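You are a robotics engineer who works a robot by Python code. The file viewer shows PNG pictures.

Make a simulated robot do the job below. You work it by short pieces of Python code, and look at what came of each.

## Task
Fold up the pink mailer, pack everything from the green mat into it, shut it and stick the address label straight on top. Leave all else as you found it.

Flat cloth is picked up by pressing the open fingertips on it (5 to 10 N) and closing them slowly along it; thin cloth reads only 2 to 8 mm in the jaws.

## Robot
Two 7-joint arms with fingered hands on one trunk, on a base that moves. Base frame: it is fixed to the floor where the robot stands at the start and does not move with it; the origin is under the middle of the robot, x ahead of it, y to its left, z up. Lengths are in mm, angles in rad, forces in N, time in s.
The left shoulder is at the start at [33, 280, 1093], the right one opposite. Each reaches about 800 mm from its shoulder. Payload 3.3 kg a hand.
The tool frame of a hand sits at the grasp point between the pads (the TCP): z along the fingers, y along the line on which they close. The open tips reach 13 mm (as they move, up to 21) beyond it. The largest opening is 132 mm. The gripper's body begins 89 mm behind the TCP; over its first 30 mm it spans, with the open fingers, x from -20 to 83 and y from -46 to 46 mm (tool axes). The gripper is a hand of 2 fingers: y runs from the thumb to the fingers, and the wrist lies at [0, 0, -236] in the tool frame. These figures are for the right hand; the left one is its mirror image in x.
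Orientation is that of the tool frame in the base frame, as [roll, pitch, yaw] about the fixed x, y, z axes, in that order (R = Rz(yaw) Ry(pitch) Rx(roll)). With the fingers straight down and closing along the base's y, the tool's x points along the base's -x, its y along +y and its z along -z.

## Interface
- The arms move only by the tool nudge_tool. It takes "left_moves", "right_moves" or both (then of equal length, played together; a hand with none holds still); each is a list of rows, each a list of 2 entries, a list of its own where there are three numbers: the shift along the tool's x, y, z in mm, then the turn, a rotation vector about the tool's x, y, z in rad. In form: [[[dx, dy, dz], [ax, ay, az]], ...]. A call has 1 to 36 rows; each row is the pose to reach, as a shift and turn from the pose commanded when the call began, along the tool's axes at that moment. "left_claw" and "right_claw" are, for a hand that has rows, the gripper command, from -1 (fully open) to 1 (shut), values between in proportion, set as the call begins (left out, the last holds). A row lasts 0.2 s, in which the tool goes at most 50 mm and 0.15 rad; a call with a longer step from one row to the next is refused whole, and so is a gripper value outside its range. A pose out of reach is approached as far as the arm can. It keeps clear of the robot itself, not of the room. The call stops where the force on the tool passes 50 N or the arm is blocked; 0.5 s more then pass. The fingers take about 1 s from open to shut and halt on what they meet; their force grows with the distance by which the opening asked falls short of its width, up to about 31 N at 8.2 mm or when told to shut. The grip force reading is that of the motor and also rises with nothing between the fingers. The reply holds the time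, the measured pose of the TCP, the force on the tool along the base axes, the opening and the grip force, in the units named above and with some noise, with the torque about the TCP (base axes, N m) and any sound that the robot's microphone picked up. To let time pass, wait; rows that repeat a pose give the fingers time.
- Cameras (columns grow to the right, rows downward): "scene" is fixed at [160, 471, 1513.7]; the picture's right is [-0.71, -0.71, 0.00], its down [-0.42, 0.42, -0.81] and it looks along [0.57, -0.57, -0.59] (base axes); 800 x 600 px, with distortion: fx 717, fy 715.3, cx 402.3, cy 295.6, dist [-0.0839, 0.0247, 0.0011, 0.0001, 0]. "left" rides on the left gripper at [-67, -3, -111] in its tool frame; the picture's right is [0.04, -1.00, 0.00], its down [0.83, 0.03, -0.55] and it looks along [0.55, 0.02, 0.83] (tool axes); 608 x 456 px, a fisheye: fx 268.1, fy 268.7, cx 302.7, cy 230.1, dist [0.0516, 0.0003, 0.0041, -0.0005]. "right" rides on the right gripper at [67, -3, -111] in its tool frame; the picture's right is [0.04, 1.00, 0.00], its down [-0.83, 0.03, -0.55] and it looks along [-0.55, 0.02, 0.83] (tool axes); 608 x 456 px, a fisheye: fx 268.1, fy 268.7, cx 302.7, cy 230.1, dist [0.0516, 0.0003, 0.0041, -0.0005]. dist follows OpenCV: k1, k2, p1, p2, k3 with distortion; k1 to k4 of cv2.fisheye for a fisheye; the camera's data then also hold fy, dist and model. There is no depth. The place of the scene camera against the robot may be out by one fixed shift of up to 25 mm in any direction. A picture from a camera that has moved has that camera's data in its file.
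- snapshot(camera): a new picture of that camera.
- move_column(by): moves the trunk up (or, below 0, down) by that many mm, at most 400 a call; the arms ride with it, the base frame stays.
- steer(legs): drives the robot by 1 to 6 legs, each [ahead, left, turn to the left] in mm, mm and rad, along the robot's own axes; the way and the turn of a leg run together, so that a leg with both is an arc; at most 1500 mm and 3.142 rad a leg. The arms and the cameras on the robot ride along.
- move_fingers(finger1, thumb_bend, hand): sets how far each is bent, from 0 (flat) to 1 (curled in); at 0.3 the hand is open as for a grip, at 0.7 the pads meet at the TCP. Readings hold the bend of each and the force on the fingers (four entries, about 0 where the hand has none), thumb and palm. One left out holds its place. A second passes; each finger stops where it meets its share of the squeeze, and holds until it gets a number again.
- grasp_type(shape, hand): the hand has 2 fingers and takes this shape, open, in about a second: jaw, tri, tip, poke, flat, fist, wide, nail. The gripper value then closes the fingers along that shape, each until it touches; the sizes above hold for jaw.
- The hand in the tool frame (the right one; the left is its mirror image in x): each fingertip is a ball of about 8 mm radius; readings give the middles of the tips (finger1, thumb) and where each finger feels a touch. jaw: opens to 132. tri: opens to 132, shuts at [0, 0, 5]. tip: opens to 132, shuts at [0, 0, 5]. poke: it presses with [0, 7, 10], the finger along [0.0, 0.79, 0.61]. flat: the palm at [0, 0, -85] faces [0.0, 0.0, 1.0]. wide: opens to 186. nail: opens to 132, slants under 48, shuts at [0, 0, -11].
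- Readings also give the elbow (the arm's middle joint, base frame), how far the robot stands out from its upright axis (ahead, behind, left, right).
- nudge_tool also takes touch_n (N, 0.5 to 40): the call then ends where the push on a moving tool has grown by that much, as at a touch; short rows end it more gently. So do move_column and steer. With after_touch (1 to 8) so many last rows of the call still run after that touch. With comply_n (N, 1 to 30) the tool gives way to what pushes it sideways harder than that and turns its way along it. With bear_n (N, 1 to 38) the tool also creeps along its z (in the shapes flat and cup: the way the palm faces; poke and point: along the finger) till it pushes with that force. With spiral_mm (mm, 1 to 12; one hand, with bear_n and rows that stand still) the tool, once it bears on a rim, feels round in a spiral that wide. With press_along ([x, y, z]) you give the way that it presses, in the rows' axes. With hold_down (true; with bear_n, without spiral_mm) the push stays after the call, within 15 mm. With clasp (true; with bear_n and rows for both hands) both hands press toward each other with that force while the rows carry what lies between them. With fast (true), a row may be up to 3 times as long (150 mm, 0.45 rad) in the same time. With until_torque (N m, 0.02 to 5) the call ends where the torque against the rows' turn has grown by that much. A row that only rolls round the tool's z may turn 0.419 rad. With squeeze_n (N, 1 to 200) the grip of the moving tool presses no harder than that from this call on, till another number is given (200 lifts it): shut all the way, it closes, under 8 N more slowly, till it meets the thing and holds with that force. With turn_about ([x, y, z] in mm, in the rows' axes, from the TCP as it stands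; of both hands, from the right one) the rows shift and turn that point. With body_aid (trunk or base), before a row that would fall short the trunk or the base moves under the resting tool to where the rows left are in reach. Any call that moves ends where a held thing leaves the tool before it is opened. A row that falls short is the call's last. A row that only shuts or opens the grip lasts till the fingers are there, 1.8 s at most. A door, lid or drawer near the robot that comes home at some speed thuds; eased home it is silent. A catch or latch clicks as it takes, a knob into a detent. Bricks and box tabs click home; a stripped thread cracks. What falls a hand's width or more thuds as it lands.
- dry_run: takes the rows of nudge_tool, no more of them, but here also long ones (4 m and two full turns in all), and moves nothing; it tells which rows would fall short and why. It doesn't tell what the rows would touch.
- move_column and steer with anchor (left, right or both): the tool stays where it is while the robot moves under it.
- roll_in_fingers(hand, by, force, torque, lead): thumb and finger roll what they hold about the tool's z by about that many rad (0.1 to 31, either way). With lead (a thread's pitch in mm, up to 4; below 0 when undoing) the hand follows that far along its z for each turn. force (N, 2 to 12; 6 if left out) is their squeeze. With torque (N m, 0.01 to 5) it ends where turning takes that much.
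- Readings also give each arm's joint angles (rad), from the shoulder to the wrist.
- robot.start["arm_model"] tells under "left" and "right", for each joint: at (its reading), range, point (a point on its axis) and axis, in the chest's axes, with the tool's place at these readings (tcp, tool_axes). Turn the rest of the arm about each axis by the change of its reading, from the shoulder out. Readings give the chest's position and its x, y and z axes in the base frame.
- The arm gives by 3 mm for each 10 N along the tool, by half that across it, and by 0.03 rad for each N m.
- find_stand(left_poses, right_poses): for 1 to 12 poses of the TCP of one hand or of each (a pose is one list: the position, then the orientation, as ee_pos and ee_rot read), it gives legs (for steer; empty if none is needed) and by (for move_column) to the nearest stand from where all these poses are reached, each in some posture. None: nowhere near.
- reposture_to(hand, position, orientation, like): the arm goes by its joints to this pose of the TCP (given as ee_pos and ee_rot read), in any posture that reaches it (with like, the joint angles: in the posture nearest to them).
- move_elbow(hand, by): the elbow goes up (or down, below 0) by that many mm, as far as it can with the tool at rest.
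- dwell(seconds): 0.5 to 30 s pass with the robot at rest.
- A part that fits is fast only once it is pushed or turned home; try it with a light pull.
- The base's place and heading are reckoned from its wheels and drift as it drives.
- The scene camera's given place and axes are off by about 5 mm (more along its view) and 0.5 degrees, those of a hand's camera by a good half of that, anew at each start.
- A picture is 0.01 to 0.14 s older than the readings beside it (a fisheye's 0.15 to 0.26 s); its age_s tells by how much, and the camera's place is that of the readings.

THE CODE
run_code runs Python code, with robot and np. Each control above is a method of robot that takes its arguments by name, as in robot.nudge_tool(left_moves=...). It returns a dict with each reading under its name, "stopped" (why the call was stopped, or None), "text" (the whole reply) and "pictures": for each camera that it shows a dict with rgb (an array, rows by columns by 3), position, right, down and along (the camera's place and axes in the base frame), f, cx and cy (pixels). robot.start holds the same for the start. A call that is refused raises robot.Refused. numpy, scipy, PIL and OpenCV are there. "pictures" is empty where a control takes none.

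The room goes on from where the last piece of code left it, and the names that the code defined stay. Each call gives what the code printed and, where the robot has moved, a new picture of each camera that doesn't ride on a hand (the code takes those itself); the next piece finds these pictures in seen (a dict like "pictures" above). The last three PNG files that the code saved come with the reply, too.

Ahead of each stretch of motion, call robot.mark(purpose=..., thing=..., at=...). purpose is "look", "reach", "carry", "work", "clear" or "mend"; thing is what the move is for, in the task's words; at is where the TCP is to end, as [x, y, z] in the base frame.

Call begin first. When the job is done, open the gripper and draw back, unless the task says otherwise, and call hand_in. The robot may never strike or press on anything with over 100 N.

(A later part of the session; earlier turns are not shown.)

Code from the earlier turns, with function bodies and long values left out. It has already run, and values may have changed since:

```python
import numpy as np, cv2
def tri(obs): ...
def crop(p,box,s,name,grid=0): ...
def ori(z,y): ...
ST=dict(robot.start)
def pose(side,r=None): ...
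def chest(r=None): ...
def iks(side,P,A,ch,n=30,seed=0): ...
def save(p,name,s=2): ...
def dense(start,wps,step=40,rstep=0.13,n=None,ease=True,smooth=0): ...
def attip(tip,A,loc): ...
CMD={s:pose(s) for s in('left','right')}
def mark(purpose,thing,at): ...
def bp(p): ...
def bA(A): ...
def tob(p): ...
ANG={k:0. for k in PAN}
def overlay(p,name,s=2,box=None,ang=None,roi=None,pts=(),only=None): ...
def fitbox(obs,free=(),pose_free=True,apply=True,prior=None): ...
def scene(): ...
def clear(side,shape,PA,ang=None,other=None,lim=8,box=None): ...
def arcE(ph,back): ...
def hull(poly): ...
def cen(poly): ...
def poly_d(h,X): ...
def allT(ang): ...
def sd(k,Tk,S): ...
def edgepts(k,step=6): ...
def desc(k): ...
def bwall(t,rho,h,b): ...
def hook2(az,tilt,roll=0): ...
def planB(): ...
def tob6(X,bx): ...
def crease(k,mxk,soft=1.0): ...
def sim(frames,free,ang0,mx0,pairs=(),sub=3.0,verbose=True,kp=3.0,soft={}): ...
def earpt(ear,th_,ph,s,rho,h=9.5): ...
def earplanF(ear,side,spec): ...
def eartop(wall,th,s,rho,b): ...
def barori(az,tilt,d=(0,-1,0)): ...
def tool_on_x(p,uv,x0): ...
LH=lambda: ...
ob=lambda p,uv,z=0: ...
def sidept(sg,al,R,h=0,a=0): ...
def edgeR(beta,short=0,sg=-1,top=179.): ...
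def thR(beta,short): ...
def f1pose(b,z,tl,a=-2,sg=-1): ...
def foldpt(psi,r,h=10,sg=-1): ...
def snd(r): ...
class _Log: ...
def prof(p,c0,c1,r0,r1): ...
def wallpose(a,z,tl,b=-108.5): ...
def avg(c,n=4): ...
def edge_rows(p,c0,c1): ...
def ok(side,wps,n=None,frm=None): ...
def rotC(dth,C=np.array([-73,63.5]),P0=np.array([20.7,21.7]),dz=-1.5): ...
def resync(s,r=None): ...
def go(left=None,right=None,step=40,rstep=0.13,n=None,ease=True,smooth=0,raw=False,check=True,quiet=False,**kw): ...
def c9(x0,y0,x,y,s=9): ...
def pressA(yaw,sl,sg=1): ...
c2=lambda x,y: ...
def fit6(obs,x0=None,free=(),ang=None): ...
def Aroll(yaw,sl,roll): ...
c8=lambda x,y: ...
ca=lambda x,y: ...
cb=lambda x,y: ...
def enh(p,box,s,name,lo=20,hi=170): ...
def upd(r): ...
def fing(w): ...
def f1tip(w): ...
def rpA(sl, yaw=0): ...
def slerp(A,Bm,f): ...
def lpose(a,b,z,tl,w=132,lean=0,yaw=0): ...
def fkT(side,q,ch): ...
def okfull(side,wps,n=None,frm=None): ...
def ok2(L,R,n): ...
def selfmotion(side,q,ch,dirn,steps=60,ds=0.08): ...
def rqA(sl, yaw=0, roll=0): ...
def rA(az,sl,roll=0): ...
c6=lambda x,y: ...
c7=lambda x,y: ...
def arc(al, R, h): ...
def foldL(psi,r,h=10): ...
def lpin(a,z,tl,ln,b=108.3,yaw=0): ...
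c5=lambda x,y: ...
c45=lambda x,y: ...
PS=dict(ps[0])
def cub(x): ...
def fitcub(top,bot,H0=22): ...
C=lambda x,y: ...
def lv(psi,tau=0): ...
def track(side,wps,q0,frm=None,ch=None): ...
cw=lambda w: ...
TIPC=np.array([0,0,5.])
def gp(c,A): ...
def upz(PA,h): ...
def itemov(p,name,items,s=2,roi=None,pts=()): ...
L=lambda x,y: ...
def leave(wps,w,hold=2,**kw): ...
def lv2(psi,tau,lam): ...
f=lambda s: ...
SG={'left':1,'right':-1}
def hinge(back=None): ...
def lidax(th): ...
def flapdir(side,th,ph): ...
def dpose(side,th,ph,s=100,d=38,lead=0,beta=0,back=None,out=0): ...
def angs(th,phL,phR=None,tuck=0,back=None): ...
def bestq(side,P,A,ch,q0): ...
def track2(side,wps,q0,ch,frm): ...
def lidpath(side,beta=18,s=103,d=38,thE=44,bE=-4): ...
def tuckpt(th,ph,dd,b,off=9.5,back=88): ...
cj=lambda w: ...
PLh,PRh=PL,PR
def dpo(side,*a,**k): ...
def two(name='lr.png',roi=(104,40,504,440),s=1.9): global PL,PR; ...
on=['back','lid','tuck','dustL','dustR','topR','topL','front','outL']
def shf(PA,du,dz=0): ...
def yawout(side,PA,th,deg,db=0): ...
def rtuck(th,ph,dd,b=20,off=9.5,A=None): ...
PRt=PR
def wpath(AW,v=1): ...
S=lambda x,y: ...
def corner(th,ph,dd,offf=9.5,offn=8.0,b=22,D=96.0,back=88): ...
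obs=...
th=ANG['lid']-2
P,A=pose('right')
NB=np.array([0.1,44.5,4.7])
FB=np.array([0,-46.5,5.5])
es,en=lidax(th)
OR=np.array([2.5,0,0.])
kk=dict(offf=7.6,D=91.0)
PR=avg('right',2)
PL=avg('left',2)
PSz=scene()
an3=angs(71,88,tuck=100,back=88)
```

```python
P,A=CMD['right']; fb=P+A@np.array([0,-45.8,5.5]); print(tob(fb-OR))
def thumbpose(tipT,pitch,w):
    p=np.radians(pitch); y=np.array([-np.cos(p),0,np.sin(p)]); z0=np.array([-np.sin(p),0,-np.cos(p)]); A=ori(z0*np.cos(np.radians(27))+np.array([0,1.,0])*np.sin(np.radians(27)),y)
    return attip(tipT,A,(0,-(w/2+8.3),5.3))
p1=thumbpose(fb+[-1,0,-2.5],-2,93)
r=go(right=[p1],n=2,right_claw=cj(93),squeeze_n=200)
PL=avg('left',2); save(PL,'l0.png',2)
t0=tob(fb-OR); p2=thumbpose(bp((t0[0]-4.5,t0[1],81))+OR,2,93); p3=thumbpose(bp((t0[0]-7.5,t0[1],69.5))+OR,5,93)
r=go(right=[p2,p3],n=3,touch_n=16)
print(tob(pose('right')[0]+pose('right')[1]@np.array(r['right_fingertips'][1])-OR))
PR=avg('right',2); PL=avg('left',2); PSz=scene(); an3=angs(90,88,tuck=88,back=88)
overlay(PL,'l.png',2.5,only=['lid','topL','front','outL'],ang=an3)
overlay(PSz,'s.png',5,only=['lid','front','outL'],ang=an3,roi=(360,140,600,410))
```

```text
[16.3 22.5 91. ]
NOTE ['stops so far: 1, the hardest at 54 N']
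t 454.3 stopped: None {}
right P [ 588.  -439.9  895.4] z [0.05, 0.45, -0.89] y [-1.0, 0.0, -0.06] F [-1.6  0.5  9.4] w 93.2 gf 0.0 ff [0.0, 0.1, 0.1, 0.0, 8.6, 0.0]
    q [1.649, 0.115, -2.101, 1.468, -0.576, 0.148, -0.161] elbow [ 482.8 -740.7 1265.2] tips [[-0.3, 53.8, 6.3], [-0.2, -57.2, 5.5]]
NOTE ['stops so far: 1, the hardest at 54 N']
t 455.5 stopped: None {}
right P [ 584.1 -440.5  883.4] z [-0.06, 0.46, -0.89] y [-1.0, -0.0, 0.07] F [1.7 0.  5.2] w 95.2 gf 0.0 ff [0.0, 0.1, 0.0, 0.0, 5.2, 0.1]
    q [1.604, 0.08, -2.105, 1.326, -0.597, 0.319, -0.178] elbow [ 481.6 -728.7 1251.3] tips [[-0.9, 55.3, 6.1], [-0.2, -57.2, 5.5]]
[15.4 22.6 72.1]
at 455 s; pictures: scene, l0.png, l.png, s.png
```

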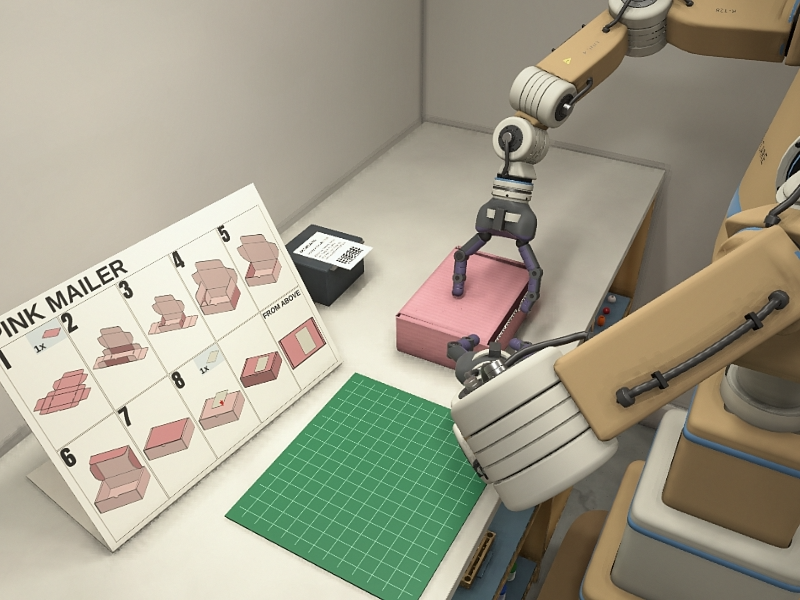

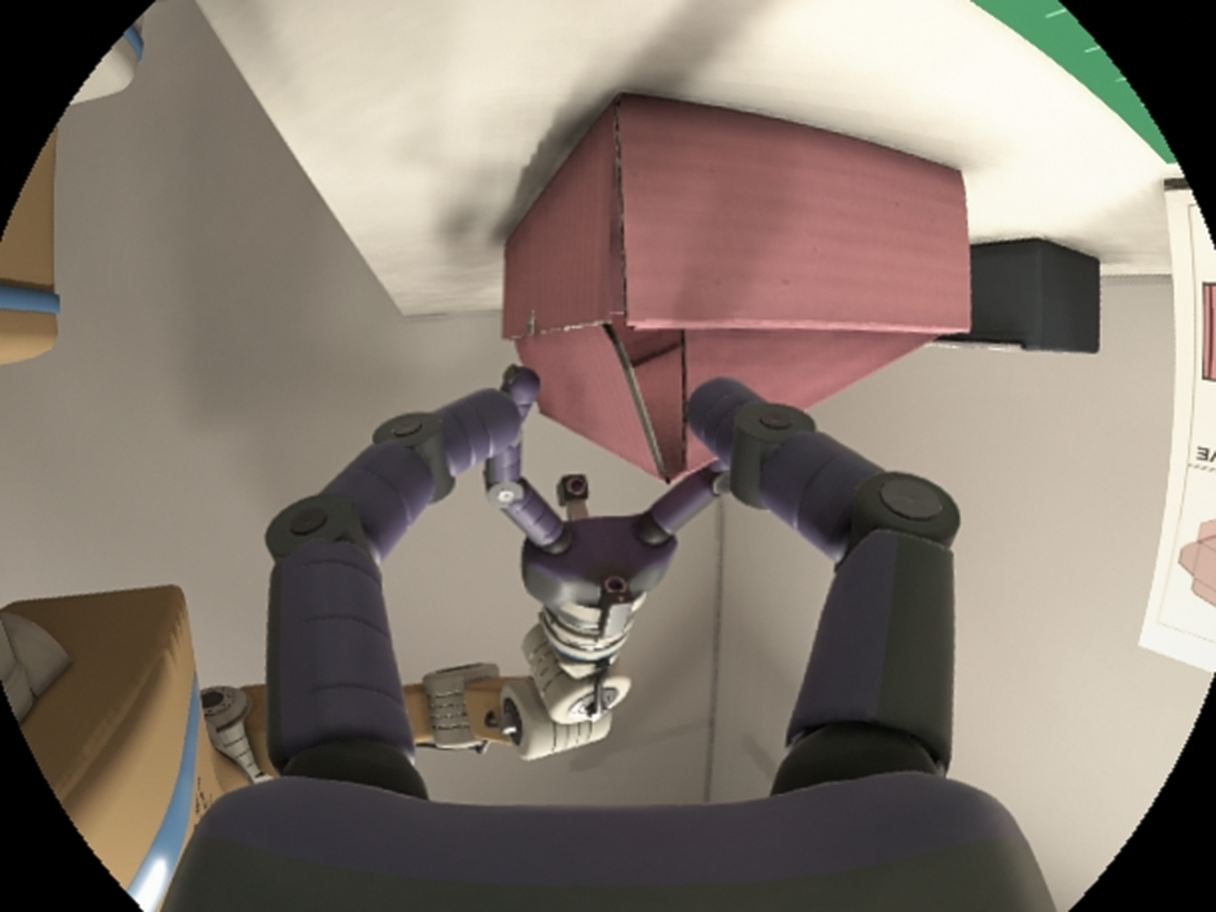

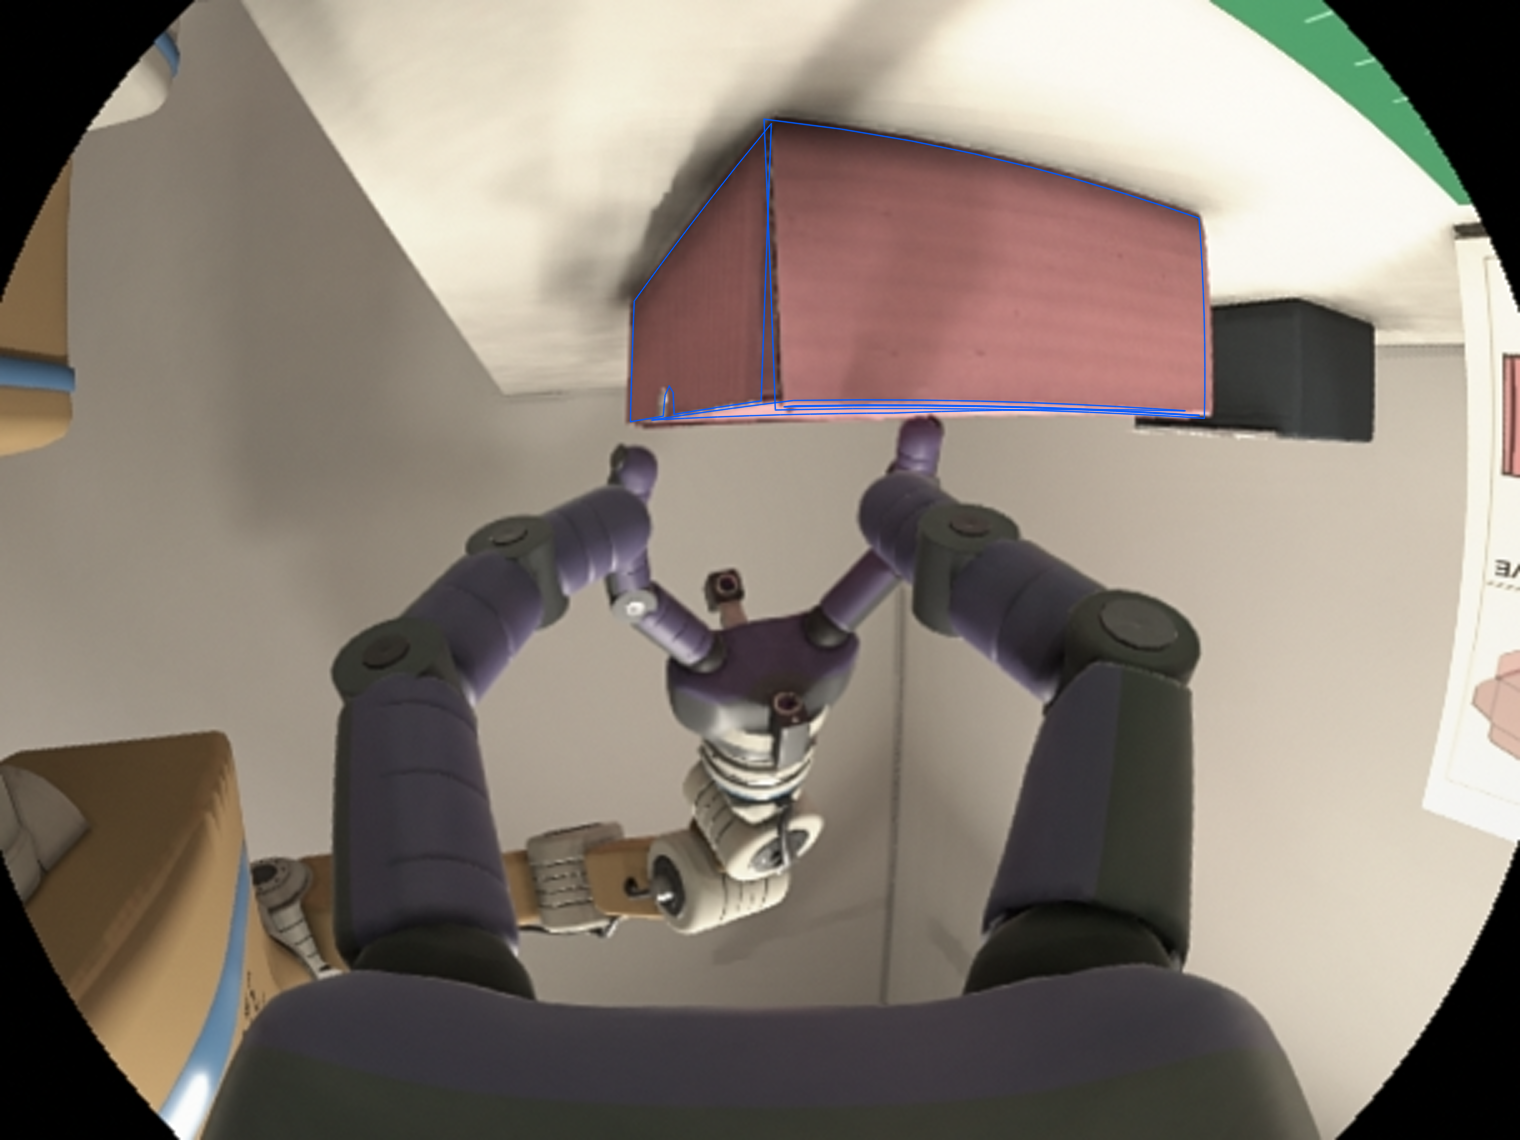

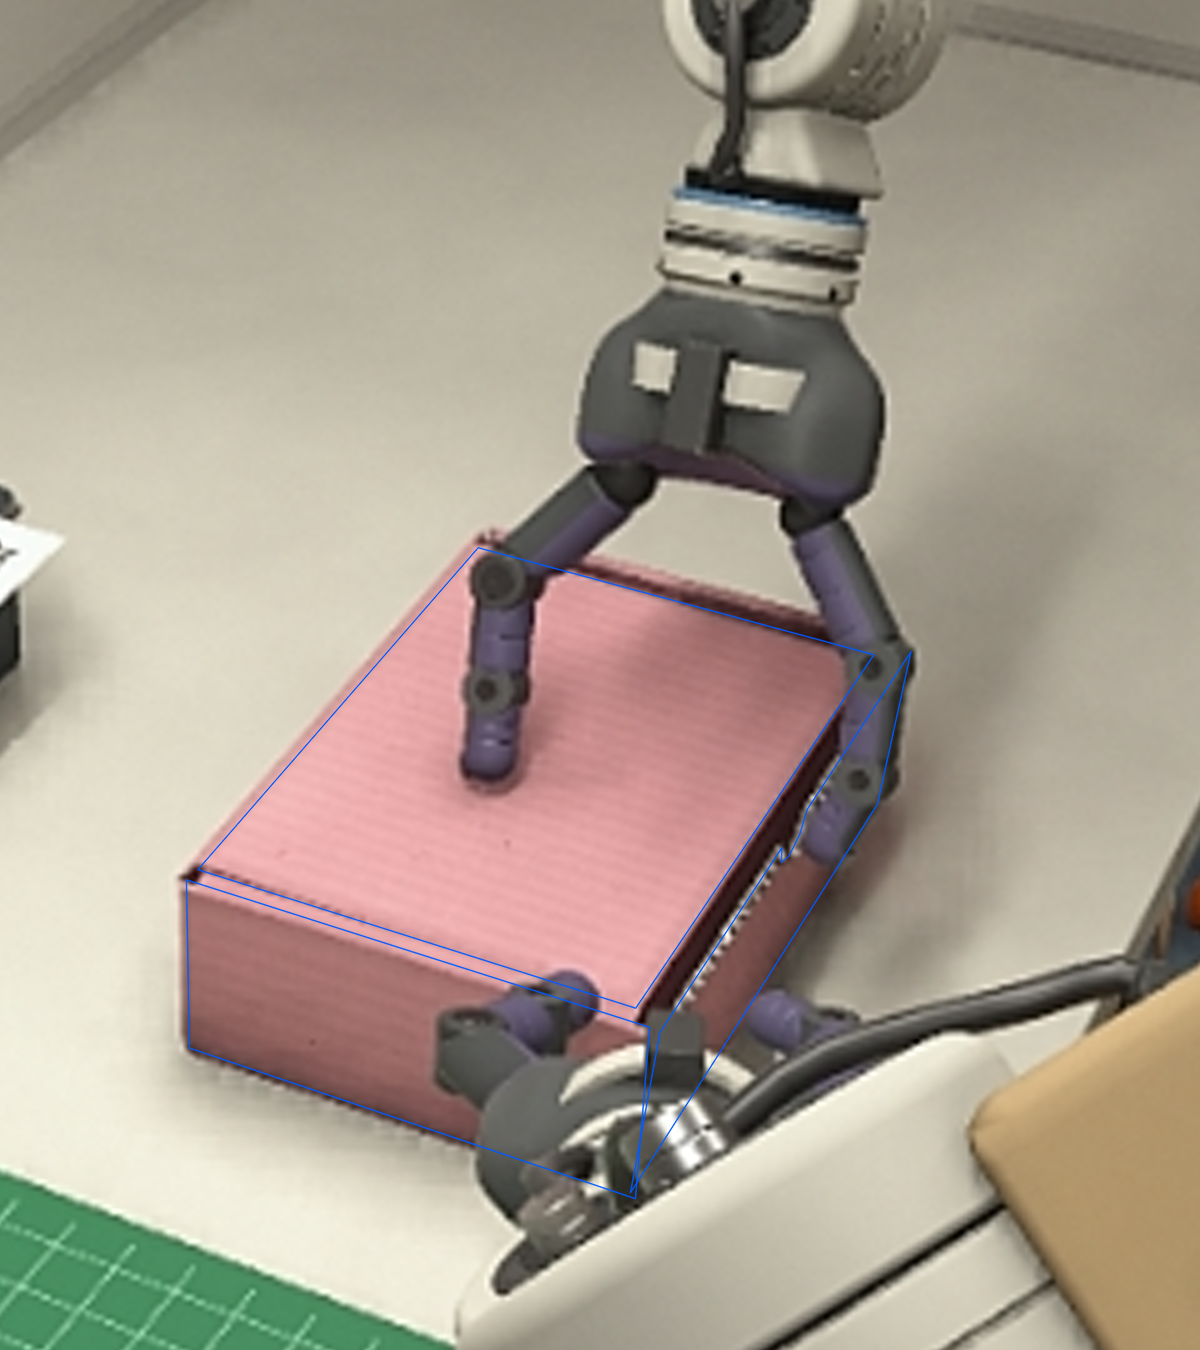

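```python
p4=upz(CMD['right'],-7)
r=go(right=[p4],n=3,touch_n=9)
print(tob(pose('right')[0]+pose('right')[1]@np.array(r['right_fingertips'][1])-OR))
PR=avg('right',2); PL=avg('left',2); PSz=scene()
crop(PL,(230,120,510,200),5,'l.png')
overlay(PSz,'s.png',5,only=['lid','front','outL'],ang=an3,roi=(360,200,600,410))
```

```text
NOTE ['stops so far: 1, the hardest at 54 N', "stopped in row 3 (right hand): the force on the tool changed by as much as was asked; the commanded pose now lies on the row's line, as far along as the tool got"]
t 456.7 stopped: stopped in row 3 (right hand): the force on the tool changed by as much as was asked; the commanded pose now lies on the row's line, as far along as the tool got {}
right P [ 587.5 -440.   882.4] z [-0.04, 0.46, -0.89] y [-1.0, 0.01, 0.05] F [-0.2  0.6  1.3] w 92.6 gf 0.0 ff [0.1, 0.0, 0.0, 0.0, 0.7, 0.1]
    q [1.602, 0.084, -2.103, 1.33, -0.595, 0.302, -0.18] elbow [ 483.1 -729.  1252.2] tips [[-0.9, 55.3, 6.1], [0.4, -51.9, 4.6]]
[13.7 21.8 72.6]
at 457 s; pictures: scene, l.png, s.png
```

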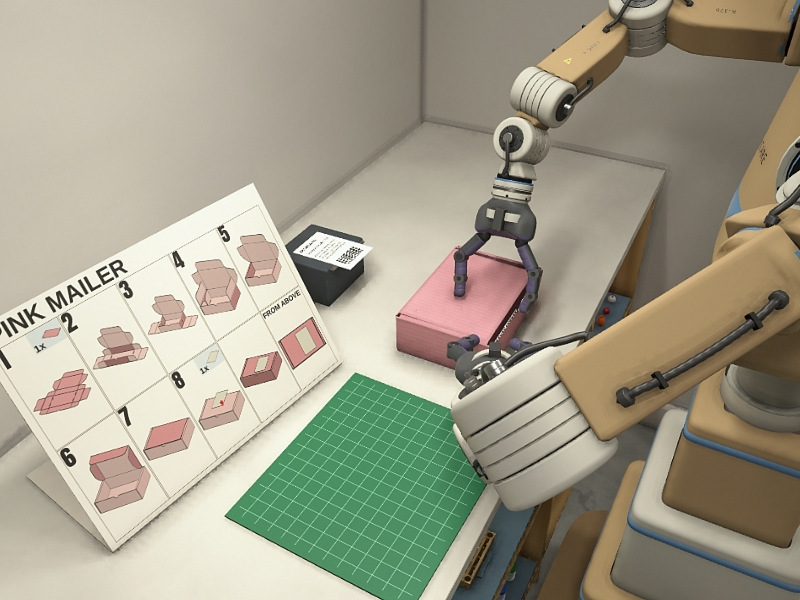

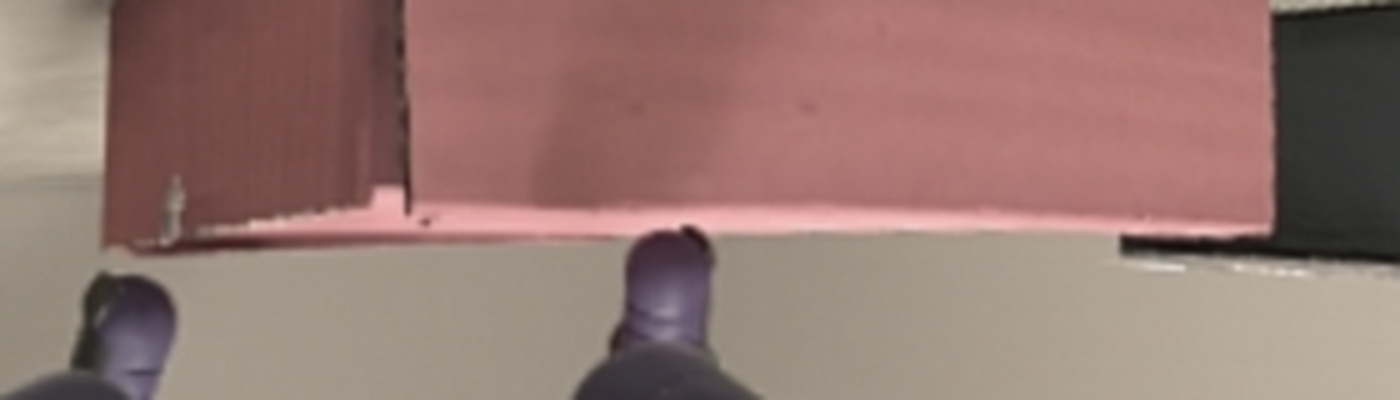

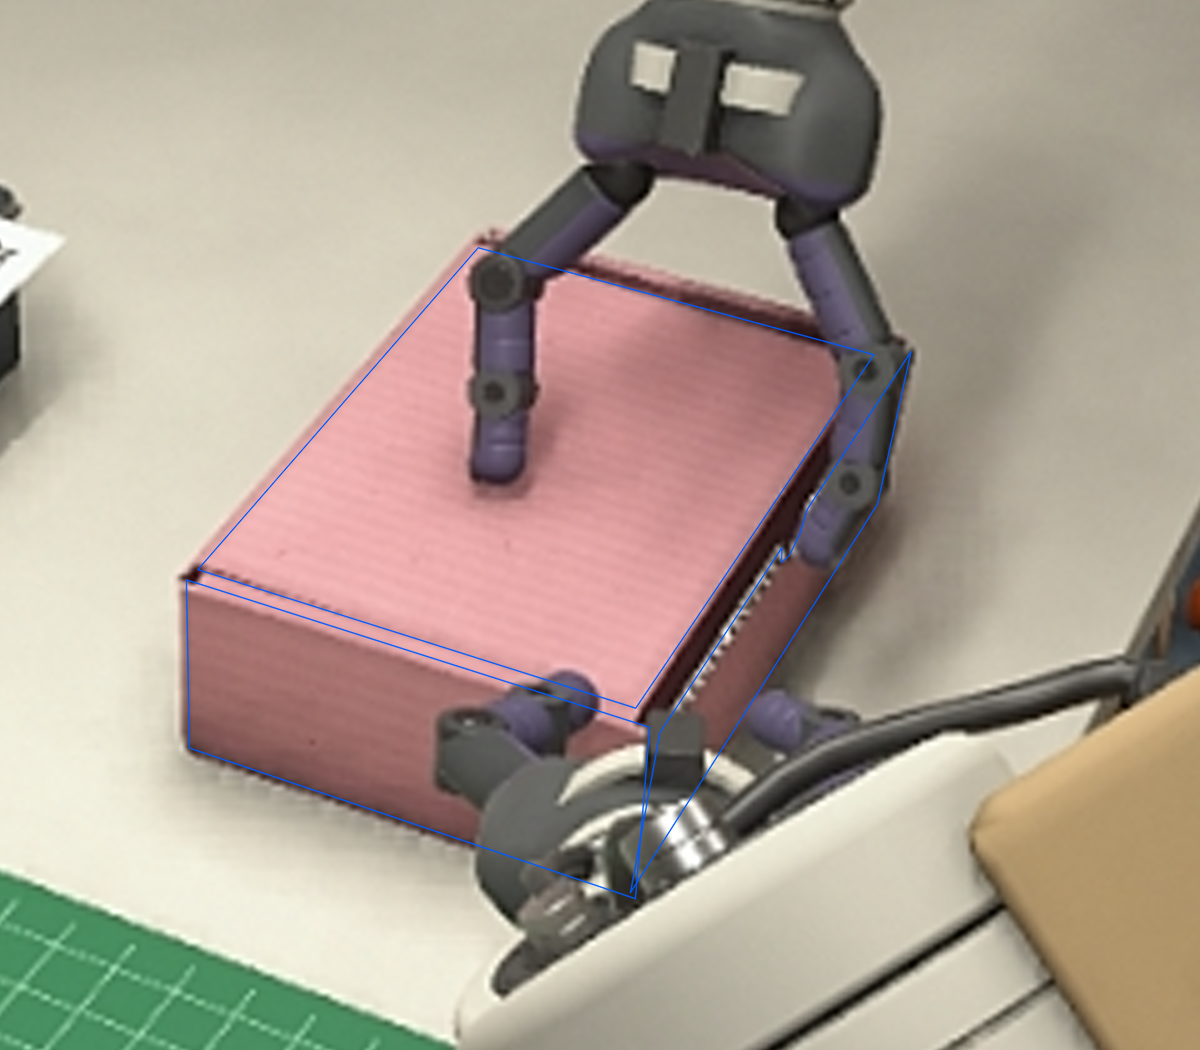

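```python
Sc=lambda x,y:c9(270,210,x,y,10)
LB={}
LB['fl']=tri([(PS,Sc(230,427)),(PLh,L(1301,473)),(PRh,L(290,579)),(PRt,L(194,238))])
LB['fr']=tri([(PS,Sc(472,216)),(PLh,L(1236,573)),(PRh,L(226,487)),(PRt,L(122,107))])
LB['nr']=tri([(PS,Sc(1034,374)),(PRh,L(415,472)),(PRt,L(298,60))])
LB['nl']=tri([(PS,Sc(803,601)),(PLh,L(1106,460)),(PRt,L(358,218))])
for k_,v in LB.items(): print(k_,v)
print('disp front-left bottom',tri([(PS,Sc(588,965)),(PLh,L(1138,341)),(PRt,L(391,181))]),'front-right bottom',tri([(PS,Sc(942,628)),(PRh,L(385,358)),(PLh,L(1077,495))]))
print('top front-left',tri([(PS,Sc(572,612)),(PLh,L(1180,428)),(PRt,L(322,257))]),'top front-right',tri([(PS,Sc(915,275)),(PRh,L(343,443)),(PRt,L(226,30))]))
crop(PRt,(20,0,180,120),8,'a.png'); crop(PLh,(410,125,560,245),8,'b.png'); crop(PL,(440,110,560,190),10,'c.png')
```

```text
fl (array([ 932.6, -410.3,  875.3]), [1.5, 1.7, 1.5, 1.0])
fr (array([ 933.9, -487.2,  875.8]), [0.8, 1.6, 2.5, 0.9])
nr (array([ 819.6, -488. ,  876.5]), [0.2, 1.5, 1.5])
nl (array([ 820.4, -413.2,  875.5]), [1.2, 0.3, 1.3])
disp front-left bottom (array([ 854.3, -391.3,  803.6]), [1.5, 0.7, 1.3]) front-right bottom (array([ 853.9, -507.1,  802. ]), [1.1, 0.8, 1.9])
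top front-left (array([ 851.6, -392.3,  874.9]), [0.9, 1.5, 1.5]) top front-right (array([ 852.8, -506.5,  874.6]), [2.4, 2.9, 1.5])
at 457 s; pictures: a.png, b.png, c.png
```

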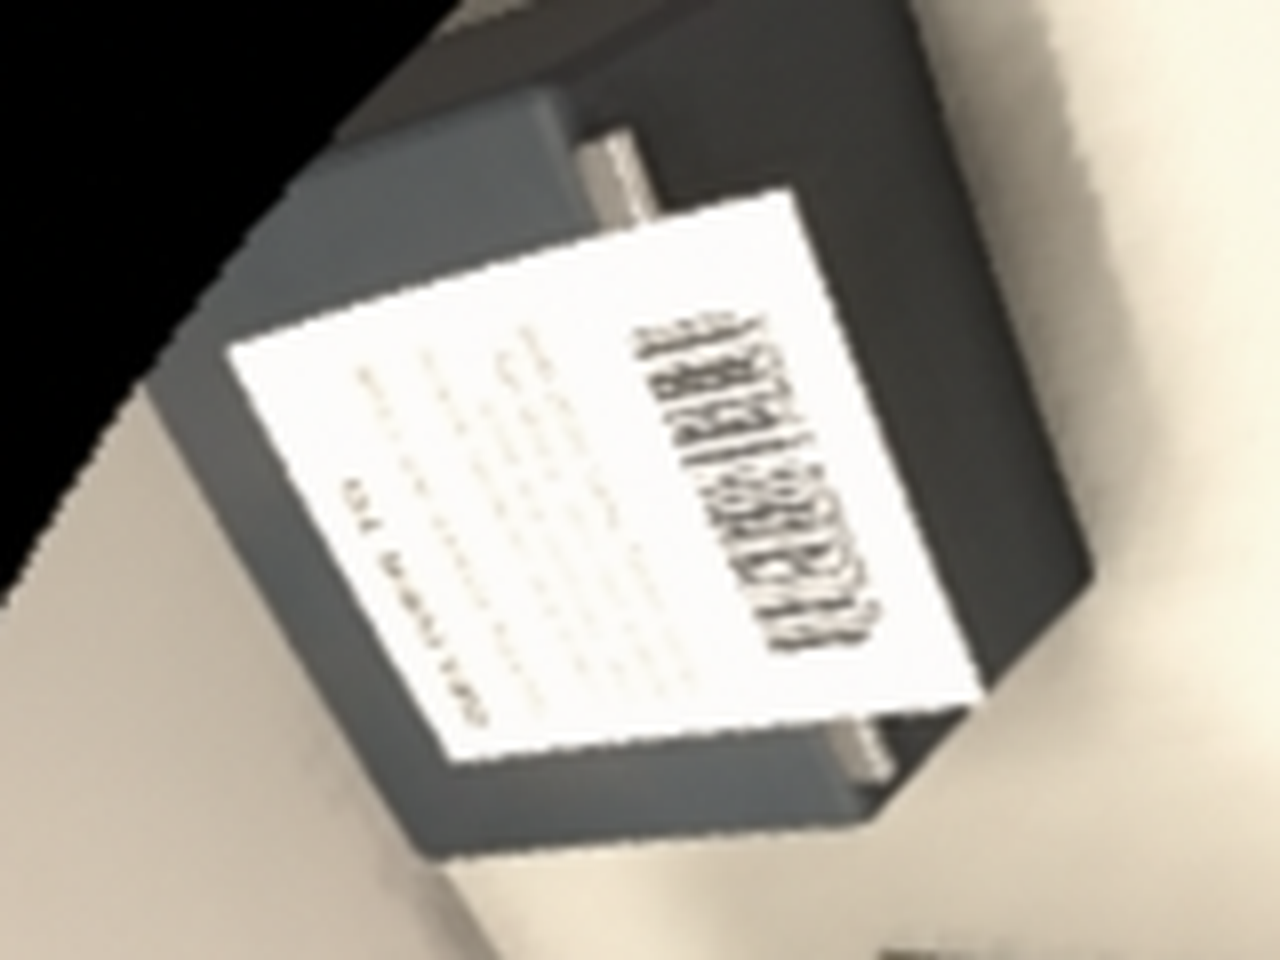

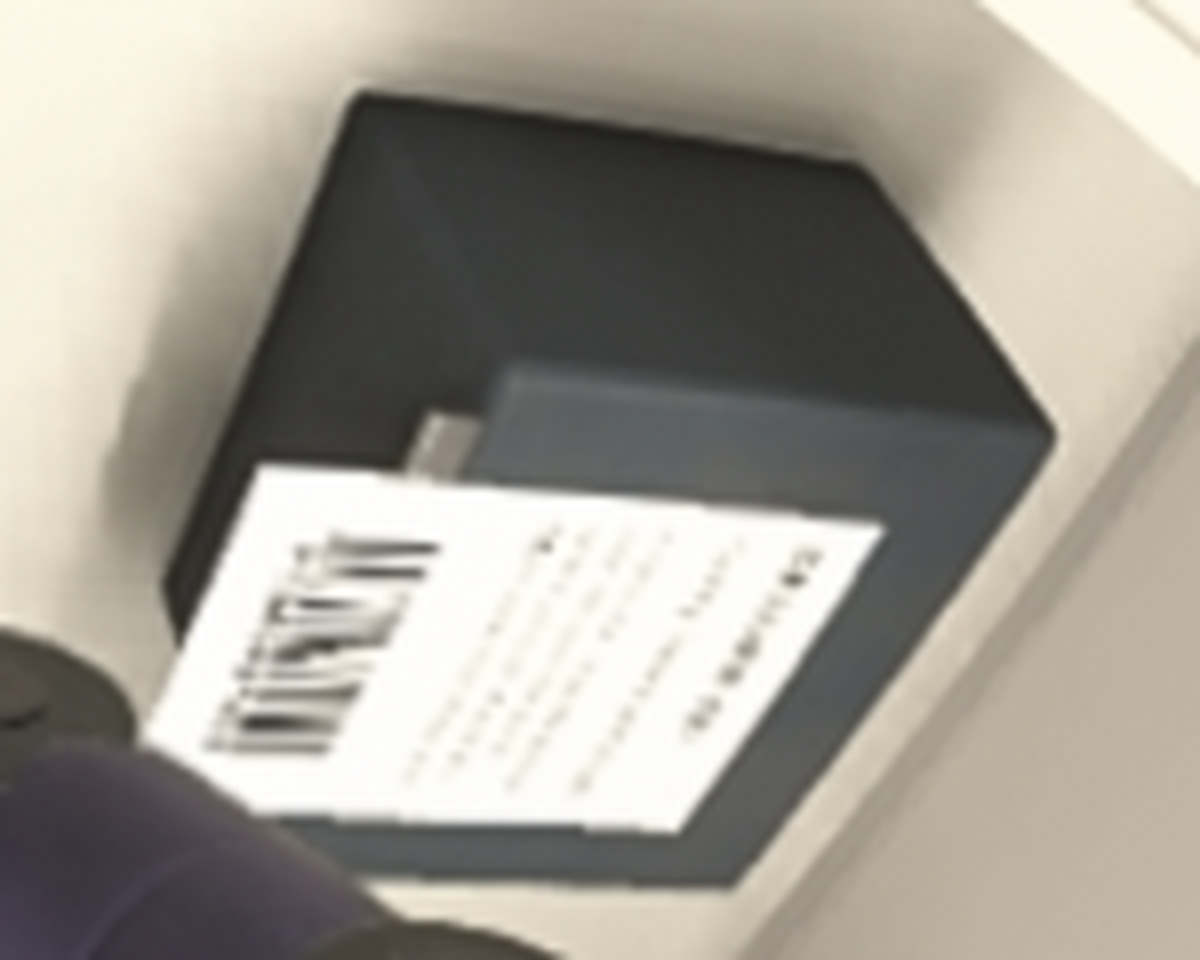

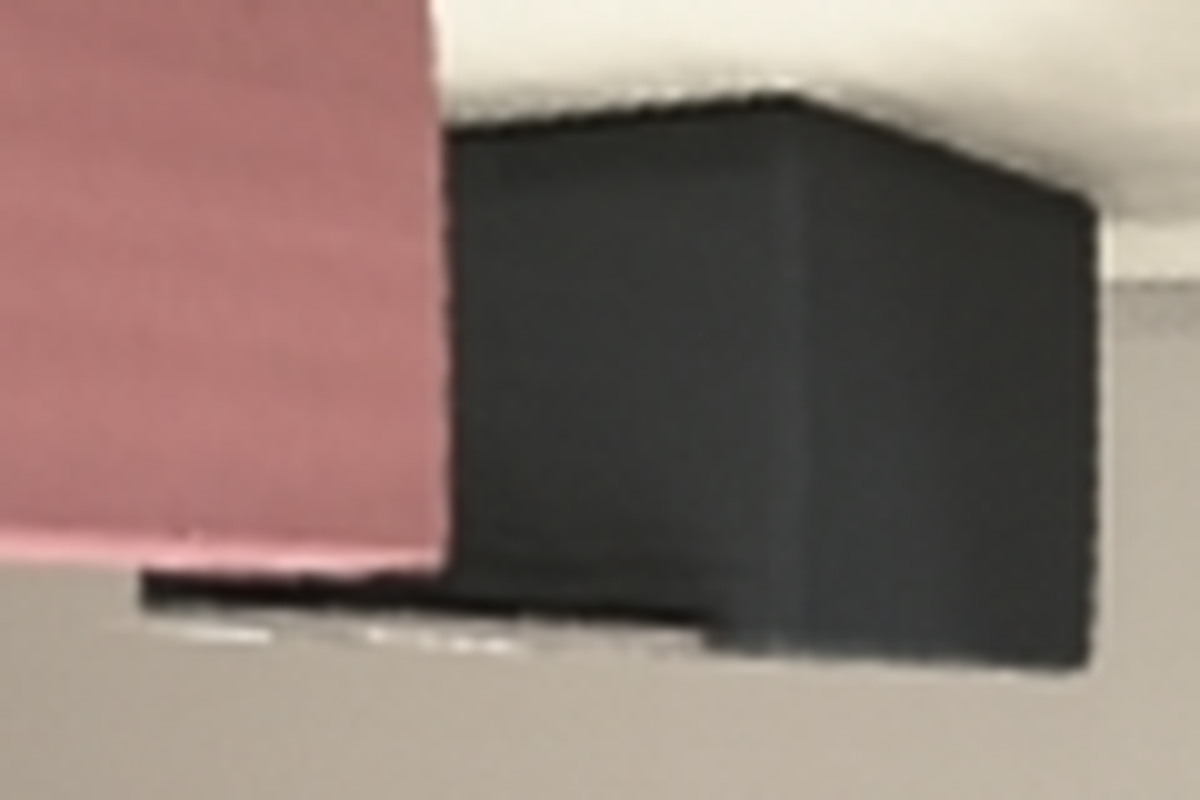

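```python
ch=chest(); print(ch[0]); ANG.update(angs(91,88,tuck=86,back=88))
def labA(side,gam,yaw,up=1):
    g_=np.radians(gam); n=np.array([np.sin(g_),0,np.cos(g_)]); f=np.array([np.cos(g_),0,-np.sin(g_)]); a=np.radians(yaw)
    return ori(f*np.cos(a)-SG[side]*np.sin(a)*np.array([0,1.,0]),n*up)
for dz in(0,-70,-140):
  ch2=(ch[0]+[0,0,dz],ch[1])
  for yaw in(0,20,35):
    for up in(1,-1):
      A=labA('right',27,yaw,up); o=[]
      for pt,AA in(((829,-450,876),A),((585,-478,912),labA('right',24,yaw,up))):
        s=iks('right',*attip(pt,AA,TIPC),ch2,n=16); o.append((float(round(s[0][0],2)),np.round(s[0][1],1).tolist()) if s else None)
      print(dz,yaw,up,o)
```

```text
[ 178.6 -446.4 1258.6]
0 0 1 [None, (0.07, [0.8, -0.0, -1.5, 1.7, -1.3, -1.9, 2.8])]
0 0 -1 [None, (0.2, [1.1, 0.0, -2.0, 1.8, -0.3, -1.8, -0.8])]
0 20 1 [(0.04, [0.7, -0.4, -0.1, 0.6, 0.0, -0.2, -0.1]), (0.03, [1.3, -0.1, -2.3, 1.9, -1.4, -1.6, -2.6])]
0 20 -1 [(0.32, [1.0, -0.1, -1.7, 0.6, 0.1, -0.3, -1.5]), (0.25, [0.5, 0.3, -1.7, 1.9, 1.1, -0.8, -2.8])]
0 35 1 [(0.17, [1.0, -0.2, -1.5, 0.2, 0.1, 0.3, 1.5]), (0.02, [-0.3, -0.4, 0.1, 1.9, -0.7, -0.6, 0.0])]
0 35 -1 [(0.17, [1.0, -0.2, -1.6, 0.2, 0.1, 0.3, -1.6]), (0.57, [0.7, 0.6, -1.8, 1.9, 0.7, -0.6, -2.2])]
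-70 0 1 [(0.02, [0.9, -0.4, -0.9, 0.6, 0.6, -0.6, 0.5]), (0.02, [0.1, -0.3, -1.1, 1.9, 1.4, -0.5, -0.7])]
-70 0 -1 [(0.21, [1.1, -0.2, -1.6, 0.7, -0.1, -0.9, -1.5]), (0.02, [-0.1, -0.4, -1.0, 1.9, 1.2, -0.4, 2.4])]
-70 20 1 [(0.02, [0.6, -0.4, -0.1, 1.0, 0.0, -0.5, -0.1]), None]
-70 20 -1 [(0.49, [1.1, 0.1, -1.5, 1.0, -0.0, -0.5, -1.7]), (0.35, [1.4, 0.2, -2.0, 2.2, -0.8, -1.6, -0.3])]
-70 35 1 [(0.06, [0.7, -0.3, 0.3, 0.8, -0.4, -0.5, -0.2]), (0.02, [-0.2, -0.4, 0.0, 2.2, -0.8, -0.8, 0.2])]
-70 35 -1 [(0.56, [1.2, 0.2, -1.7, 0.9, 0.0, -0.1, -1.5]), (0.34, [0.9, 0.6, -1.8, 2.2, 0.7, -0.8, -2.2])]
-140 0 1 [(0.02, [0.9, -0.4, -0.8, 0.9, 0.7, -0.8, 0.2]), None]
-140 0 -1 [(0.22, [1.0, -0.2, -1.2, 1.0, 0.3, -1.0, -2.3]), None]
-140 20 1 [(0.02, [0.7, -0.4, -0.2, 1.2, 0.1, -0.8, -0.1]), None]
-140 20 -1 [(0.56, [1.3, 0.2, -1.6, 1.2, -0.2, -0.7, -1.4]), (0.02, [-0.1, -0.4, -0.8, 2.3, 1.1, -1.0, 2.1])]
-140 35 1 [(0.03, [0.7, -0.4, 0.2, 1.1, -0.5, -0.8, -0.0]), None]
-140 35 -1 [(0.65, [1.2, 0.3, -1.5, 1.1, -0.2, -0.3, -1.5]), (0.17, [0.3, 0.4, -0.7, 2.3, -0.4, -1.0, -2.2])]
at 457 s; pictures: none, as the robot has not moved
```

```python
st=CMD['right']; YW=26
for gam in(22,25,28):
    A=labA('right',gam,YW,-1); pk=attip((833.5,-450,875.8),A,TIPC); print(gam,clear('right',fing(34),pk,lim=30), clear('right',fing(34),(pk[0]+[-32,-8,0],A),lim=30))
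gam=26; AP=labA('right',gam,YW,-1); pk=attip((833.5,-450,875.8),AP,TIPC); pre=(pk[0]+[-38,-10,6],AP)
wps=[(st[0]+[4,0,26],st[1]),(np.array([680,-462,935.]),slerp(st[1],AP,0.55)),(np.array([765,-468,900.]),slerp(st[1],AP,0.95)),pre]
for p in dense(st,wps,40,0.13,None,True,1): print(np.round(p[0]),clear('right',fing(60),p,lim=16))
APL=labA('right',23,YW,-1); plc=attip(bp((61-100*np.cos(np.radians(23)),-18,64.5+100*np.sin(np.radians(23)))),APL,TIPC)
w2=[pk,upz(pk,58),(plc[0]+[90,10,32],APL),upz(plc,20),plc]
print(okfull('right',wps+[pk]),okfull('right',wps+w2,n=36)); track('right',wps+w2,ST['right_joint angles'])
print(clear('right',fing(2),plc,lim=20))
AL=ori((0.25,-0.62,-0.74),(-1,0,-0.1)); pin=attip(bp((48,-18,78)),AL,(0,-8,5)); wait=(pin[0]+[-25,135,50],AL)
print(okfull('left',[upz(CMD['left'],25),wait,upz(pin,20),pin,(pin[0]+[-90,0,-5],AL)]),clear('left',fing(0),pin,other=('right',fing(2),plc),lim=25)); track('left',[wait,pin],ST['left_joint angles'])
```

```text
22 {'palm-back': 11.3, 'palm-lid': 10.8, 'wrist-lid': 26.1} {'f1-back': 5.5, 'f1-lid': 5.2, 'palm-back': 1.3, 'palm-lid': 0.3, 'wrist-lid': 26.7, 'wrist-topR': 28.3, 'wrist-inR': 29.0}
25 {'palm-back': 17.3, 'palm-lid': 16.8} {'f1-back': 8.4, 'f1-lid': 8.6, 'palm-back': 6.7, 'palm-lid': 5.6}
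28 {'palm-back': 23.5, 'palm-lid': 22.9} {'f1-back': 11.7, 'f1-lid': 11.8, 'palm-back': 12.1, 'palm-lid': 11.0}
[ 594. -441.  900.] {}
[ 607. -444.  912.] {}
[ 624. -448.  918.] {}
[ 642. -453.  924.] {}
[ 660. -457.  929.] {}
[ 679. -461.  931.] {}
[ 701. -463.  926.] {}
[ 725. -465.  917.] {'f1-back': 11.3, 'f1-lid': 10.4}
[ 749. -466.  906.] {'f1-back': 5.2, 'f1-lid': 4.4}
[ 772. -465.  895.] {'f1-back': -0.2, 'f1-lid': -0.1}
[ 791. -462.  884.] {'f1-back': 7.9, 'f1-lid': 7.8, 'palm-back': 14.7, 'palm-lid': 13.5}
every row is in reach every row is in reach
[ 591. -440.  908.] err 0.0 q [ 1.6  0.1 -2.1  1.3 -0.6  0.3 -0.2] marg 0.48 elb [ 485. -728. 1266.]
[ 680. -462.  935.] err 0.0 q [ 1.7  0.2 -2.2  1.6 -0.4 -0.3 -0.4] marg 0.38 elb [ 483. -760. 1277.]
[ 765. -468.  900.] err 0.1 q [ 1.4  0.1 -2.4  1.2  0.2 -0.6 -0.8] marg 0.14 elb [ 478. -732. 1195.]
[ 791. -462.  884.] err 0.0 q [ 1.3 -0.  -2.5  1.   0.3 -0.5 -0.8] marg 0.11 elb [ 468. -708. 1162.]
[ 829. -452.  878.] err 0.0 q [ 1.2 -0.2 -2.4  0.4  0.2 -0.2 -0.8] marg 0.13 elb [ 444. -663. 1123.]
[ 829. -452.  936.] err 0.0 q [ 1.4 -0.  -2.4  0.9  0.1 -0.4 -0.8] marg 0.18 elb [ 476. -698. 1191.]
[ 678. -471.  940.] err 0.0 q [ 1.5  0.1 -2.5  1.7  0.6 -1.  -1.2] marg 0.02 elb [ 481. -752. 1214.]
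[ 588. -481.  928.] err 0.0 q [ 1.2  0.2 -2.5  1.9  1.4 -1.1 -2.2] marg 0.02 elb [ 449. -765. 1124.]
[ 588. -481.  908.] err 0.0 q [ 1.1  0.2 -2.5  1.8  1.4 -1.  -2.1] marg 0.03 elb [ 444. -764. 1114.]
{'f1-front': 8.2, 'f1-lid': 10.6, 'f1-tuck': 11.5}
every row is in reach {'th-back': 21.2, 'th-lid': 5.9, 'f1-lid': 2.5, 'f1~th': 13.0, 'f1~f1': 16.0}
[ 637. -341.  933.] err 0.0 q [ 1.7  0.6 -2.2  1.7 -0.3  0.1 -0.4] marg 0.41 elb [ 450.  -16. 1263.]
[ 662. -476.  883.] err 0.0 q [ 1.5  0.2 -2.1  1.3 -0.3  0.  -0.3] marg 0.47 elb [ 486. -143. 1212.]
at 457 s; pictures: scene
```

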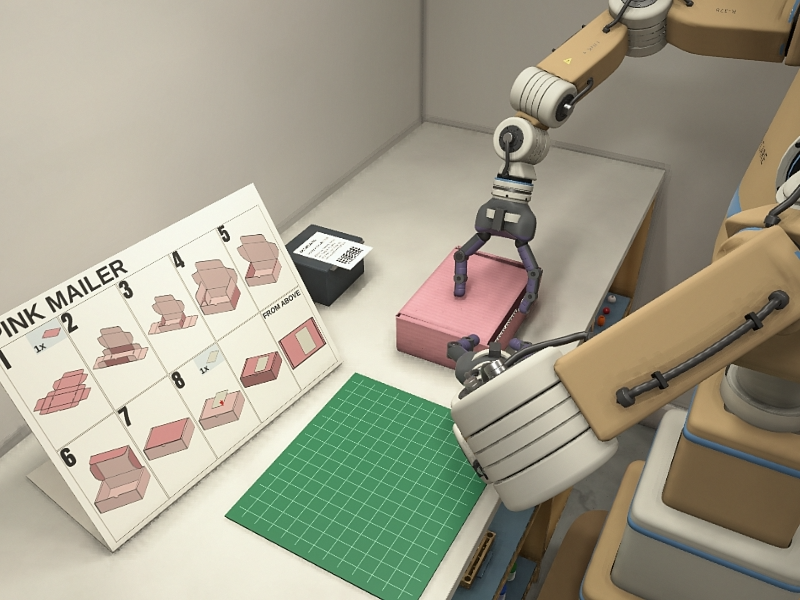

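```python
gam=27; AP=labA('right',gam,YW,-1); pk=attip((833.5,-450,875.8),AP,TIPC); pre=(pk[0]-AP[:,2]*36,AP)
wps=[(st[0]+[4,0,28],st[1]),(np.array([670,-462,945.]),slerp(st[1],AP,0.55)),(pk[0]-AP[:,2]*90+[0,14,10],slerp(st[1],AP,0.95)),pre]
pR=dense(st,wps,40,0.13,None,True,1)
for p in pR+[pk]: 
    c=clear('right',fing(38),p,lim=18)
    if c: print(np.round(p[0]),c)
print(okfull('right',wps+[pk]))
for zz in((0.15,-0.42,-0.89),(0.25,-0.45,-0.86),(0.2,-0.55,-0.81)):
    AL=ori(zz,(-0.25,-1,0)); pin=attip(bp((48,-18,78)),AL,(0,-7,4.5)); wait=(pin[0]+[-20,140,60],AL)
    print(zz,okfull('left',[upz(CMD['left'],25),wait,upz(pin,20),pin,(pin[0]+[-90,0,-5],AL)]),clear('left',fing(0),pin,other=('right',fing(2),plc),lim=25)); track('left',[wait,pin],ST['left_joint angles'])
```

```text
[ 782. -472.  906.] {'f1-back': 16.2, 'f1-lid': 16.4}
every row is in reach
(0.15, -0.42, -0.89) every row is in reach {'th-back': 20.6, 'th-lid': 5.1, 'f1-lid': 10.9}
[ 648. -342.  947.] err 0.0 q [ 1.7  0.4 -2.   1.5 -0.8  0.2  0.9] marg 0.6 elb [ 473.  -68. 1282.]
[ 668. -482.  887.] err 0.1 q [ 1.5 -0.1 -2.   0.9 -0.7  0.2  0.9] marg 0.32 elb [ 484. -217. 1228.]
(0.25, -0.45, -0.86) every row is in reach {'th-back': 20.9, 'th-lid': 5.1, 'f1-lid': 10.8, 'f1~th': 31.3}
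[ 648. -342.  947.] err 0.0 q [ 1.7  0.5 -1.9  1.7 -0.7  0.   0.8] marg 0.61 elb [ 465.  -47. 1274.]
[ 668. -482.  887.] err 0.0 q [ 1.5  0.  -2.   1.1 -0.6  0.   0.9] marg 0.42 elb [ 487. -189. 1223.]
(0.2, -0.55, -0.81) every row is in reach {'th-back': 18.5, 'th-lid': 5.1, 'f1-lid': 12.4, 'f1~th': 33.0}
[ 648. -341.  948.] err 0.0 q [ 1.6  0.6 -2.   1.6 -0.6  0.1  0.8] marg 0.6 elb [ 458.  -31. 1264.]
[ 668. -481.  888.] err 0.0 q [ 1.5  0.1 -2.   1.1 -0.5  0.1  0.8] marg 0.49 elb [ 487. -169. 1214.]
at 457 s; pictures: scene
```

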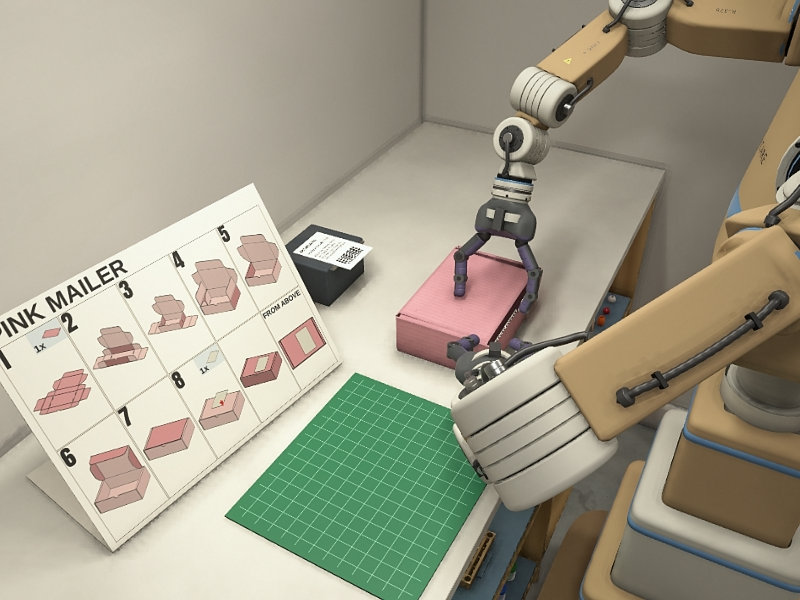

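```python
AL=ori((0.22,-0.42,-0.88),(-0.25,-1,0)); LT=np.array([0,-8,4.5]); pin=attip(bp((48,-18,78)),AL,LT); wait=(pin[0]+[-25,145,55],AL)
sl=CMD['left']; wl=[(sl[0]+[8,8,26],slerp(sl[1],AL,0.2)),wait]
n=max(len(dense(sl,wl)),len(dense(st,wps)))
pL=dense(sl,wl,40,0.13,n,True,1); pR=dense(st,wps,40,0.13,n,True,1)
for a_,b_ in zip(pL,pR):
    c=clear('left',fing(20),a_,other=('right',fing(50),b_),lim=18)
    if c: print(np.round(a_[0]),c)
mark('reach','address label',pk[0])
r=go(left=pL,right=pR,raw=True,left_claw=cw(2),right_claw=cj(38),squeeze_n=200)
PR=avg('right',3); PL=avg('left',3); PSz=scene()
LC=[LB[k_][0] for k_ in('fl','fr','nr','nl')]
overlay(PR,'r.png',2.5,only=[],pts=LC); overlay(PL,'l.png',2.5,only=['lid','topL','topR','front'],pts=LC)
```

```text
NOTE ['stops so far: 1, the hardest at 54 N']
t 460.0 stopped: None {}
left P [ 643.1 -340.7  943. ] z [0.22, -0.42, -0.88] y [-0.35, -0.88, 0.33] F [-1.3 -0.4 -0.4] w 0.0 gf 30.4 ff [0.1, 0.1, 0.0, 0.0, 0.1, 0.0]
    q [1.707, 0.492, -1.974, 1.669, -0.723, 0.019, 0.883] elbow [ 465.4  -52.7 1279.6] tips [[-0.2, 7.6, 5.6], [0.2, -3.5, 4.1]]
right P [ 799.8 -466.   891.6] z [0.8, 0.44, -0.41] y [-0.46, -0.0, -0.89] F [-0.6  0.1 -0.2] w 37.7 gf 0.1 ff [0.1, 0.1, 0.0, 0.1, 0.0, 0.0]
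    q [1.267, 0.087, -2.187, 0.993, 0.208, -0.44, -1.072] elbow [ 461.4 -732.6 1153.6] tips [[-0.3, 27.1, 4.8], [0.3, -27.5, 4.1]]
at 460 s; pictures: scene, r.png, l.png
```

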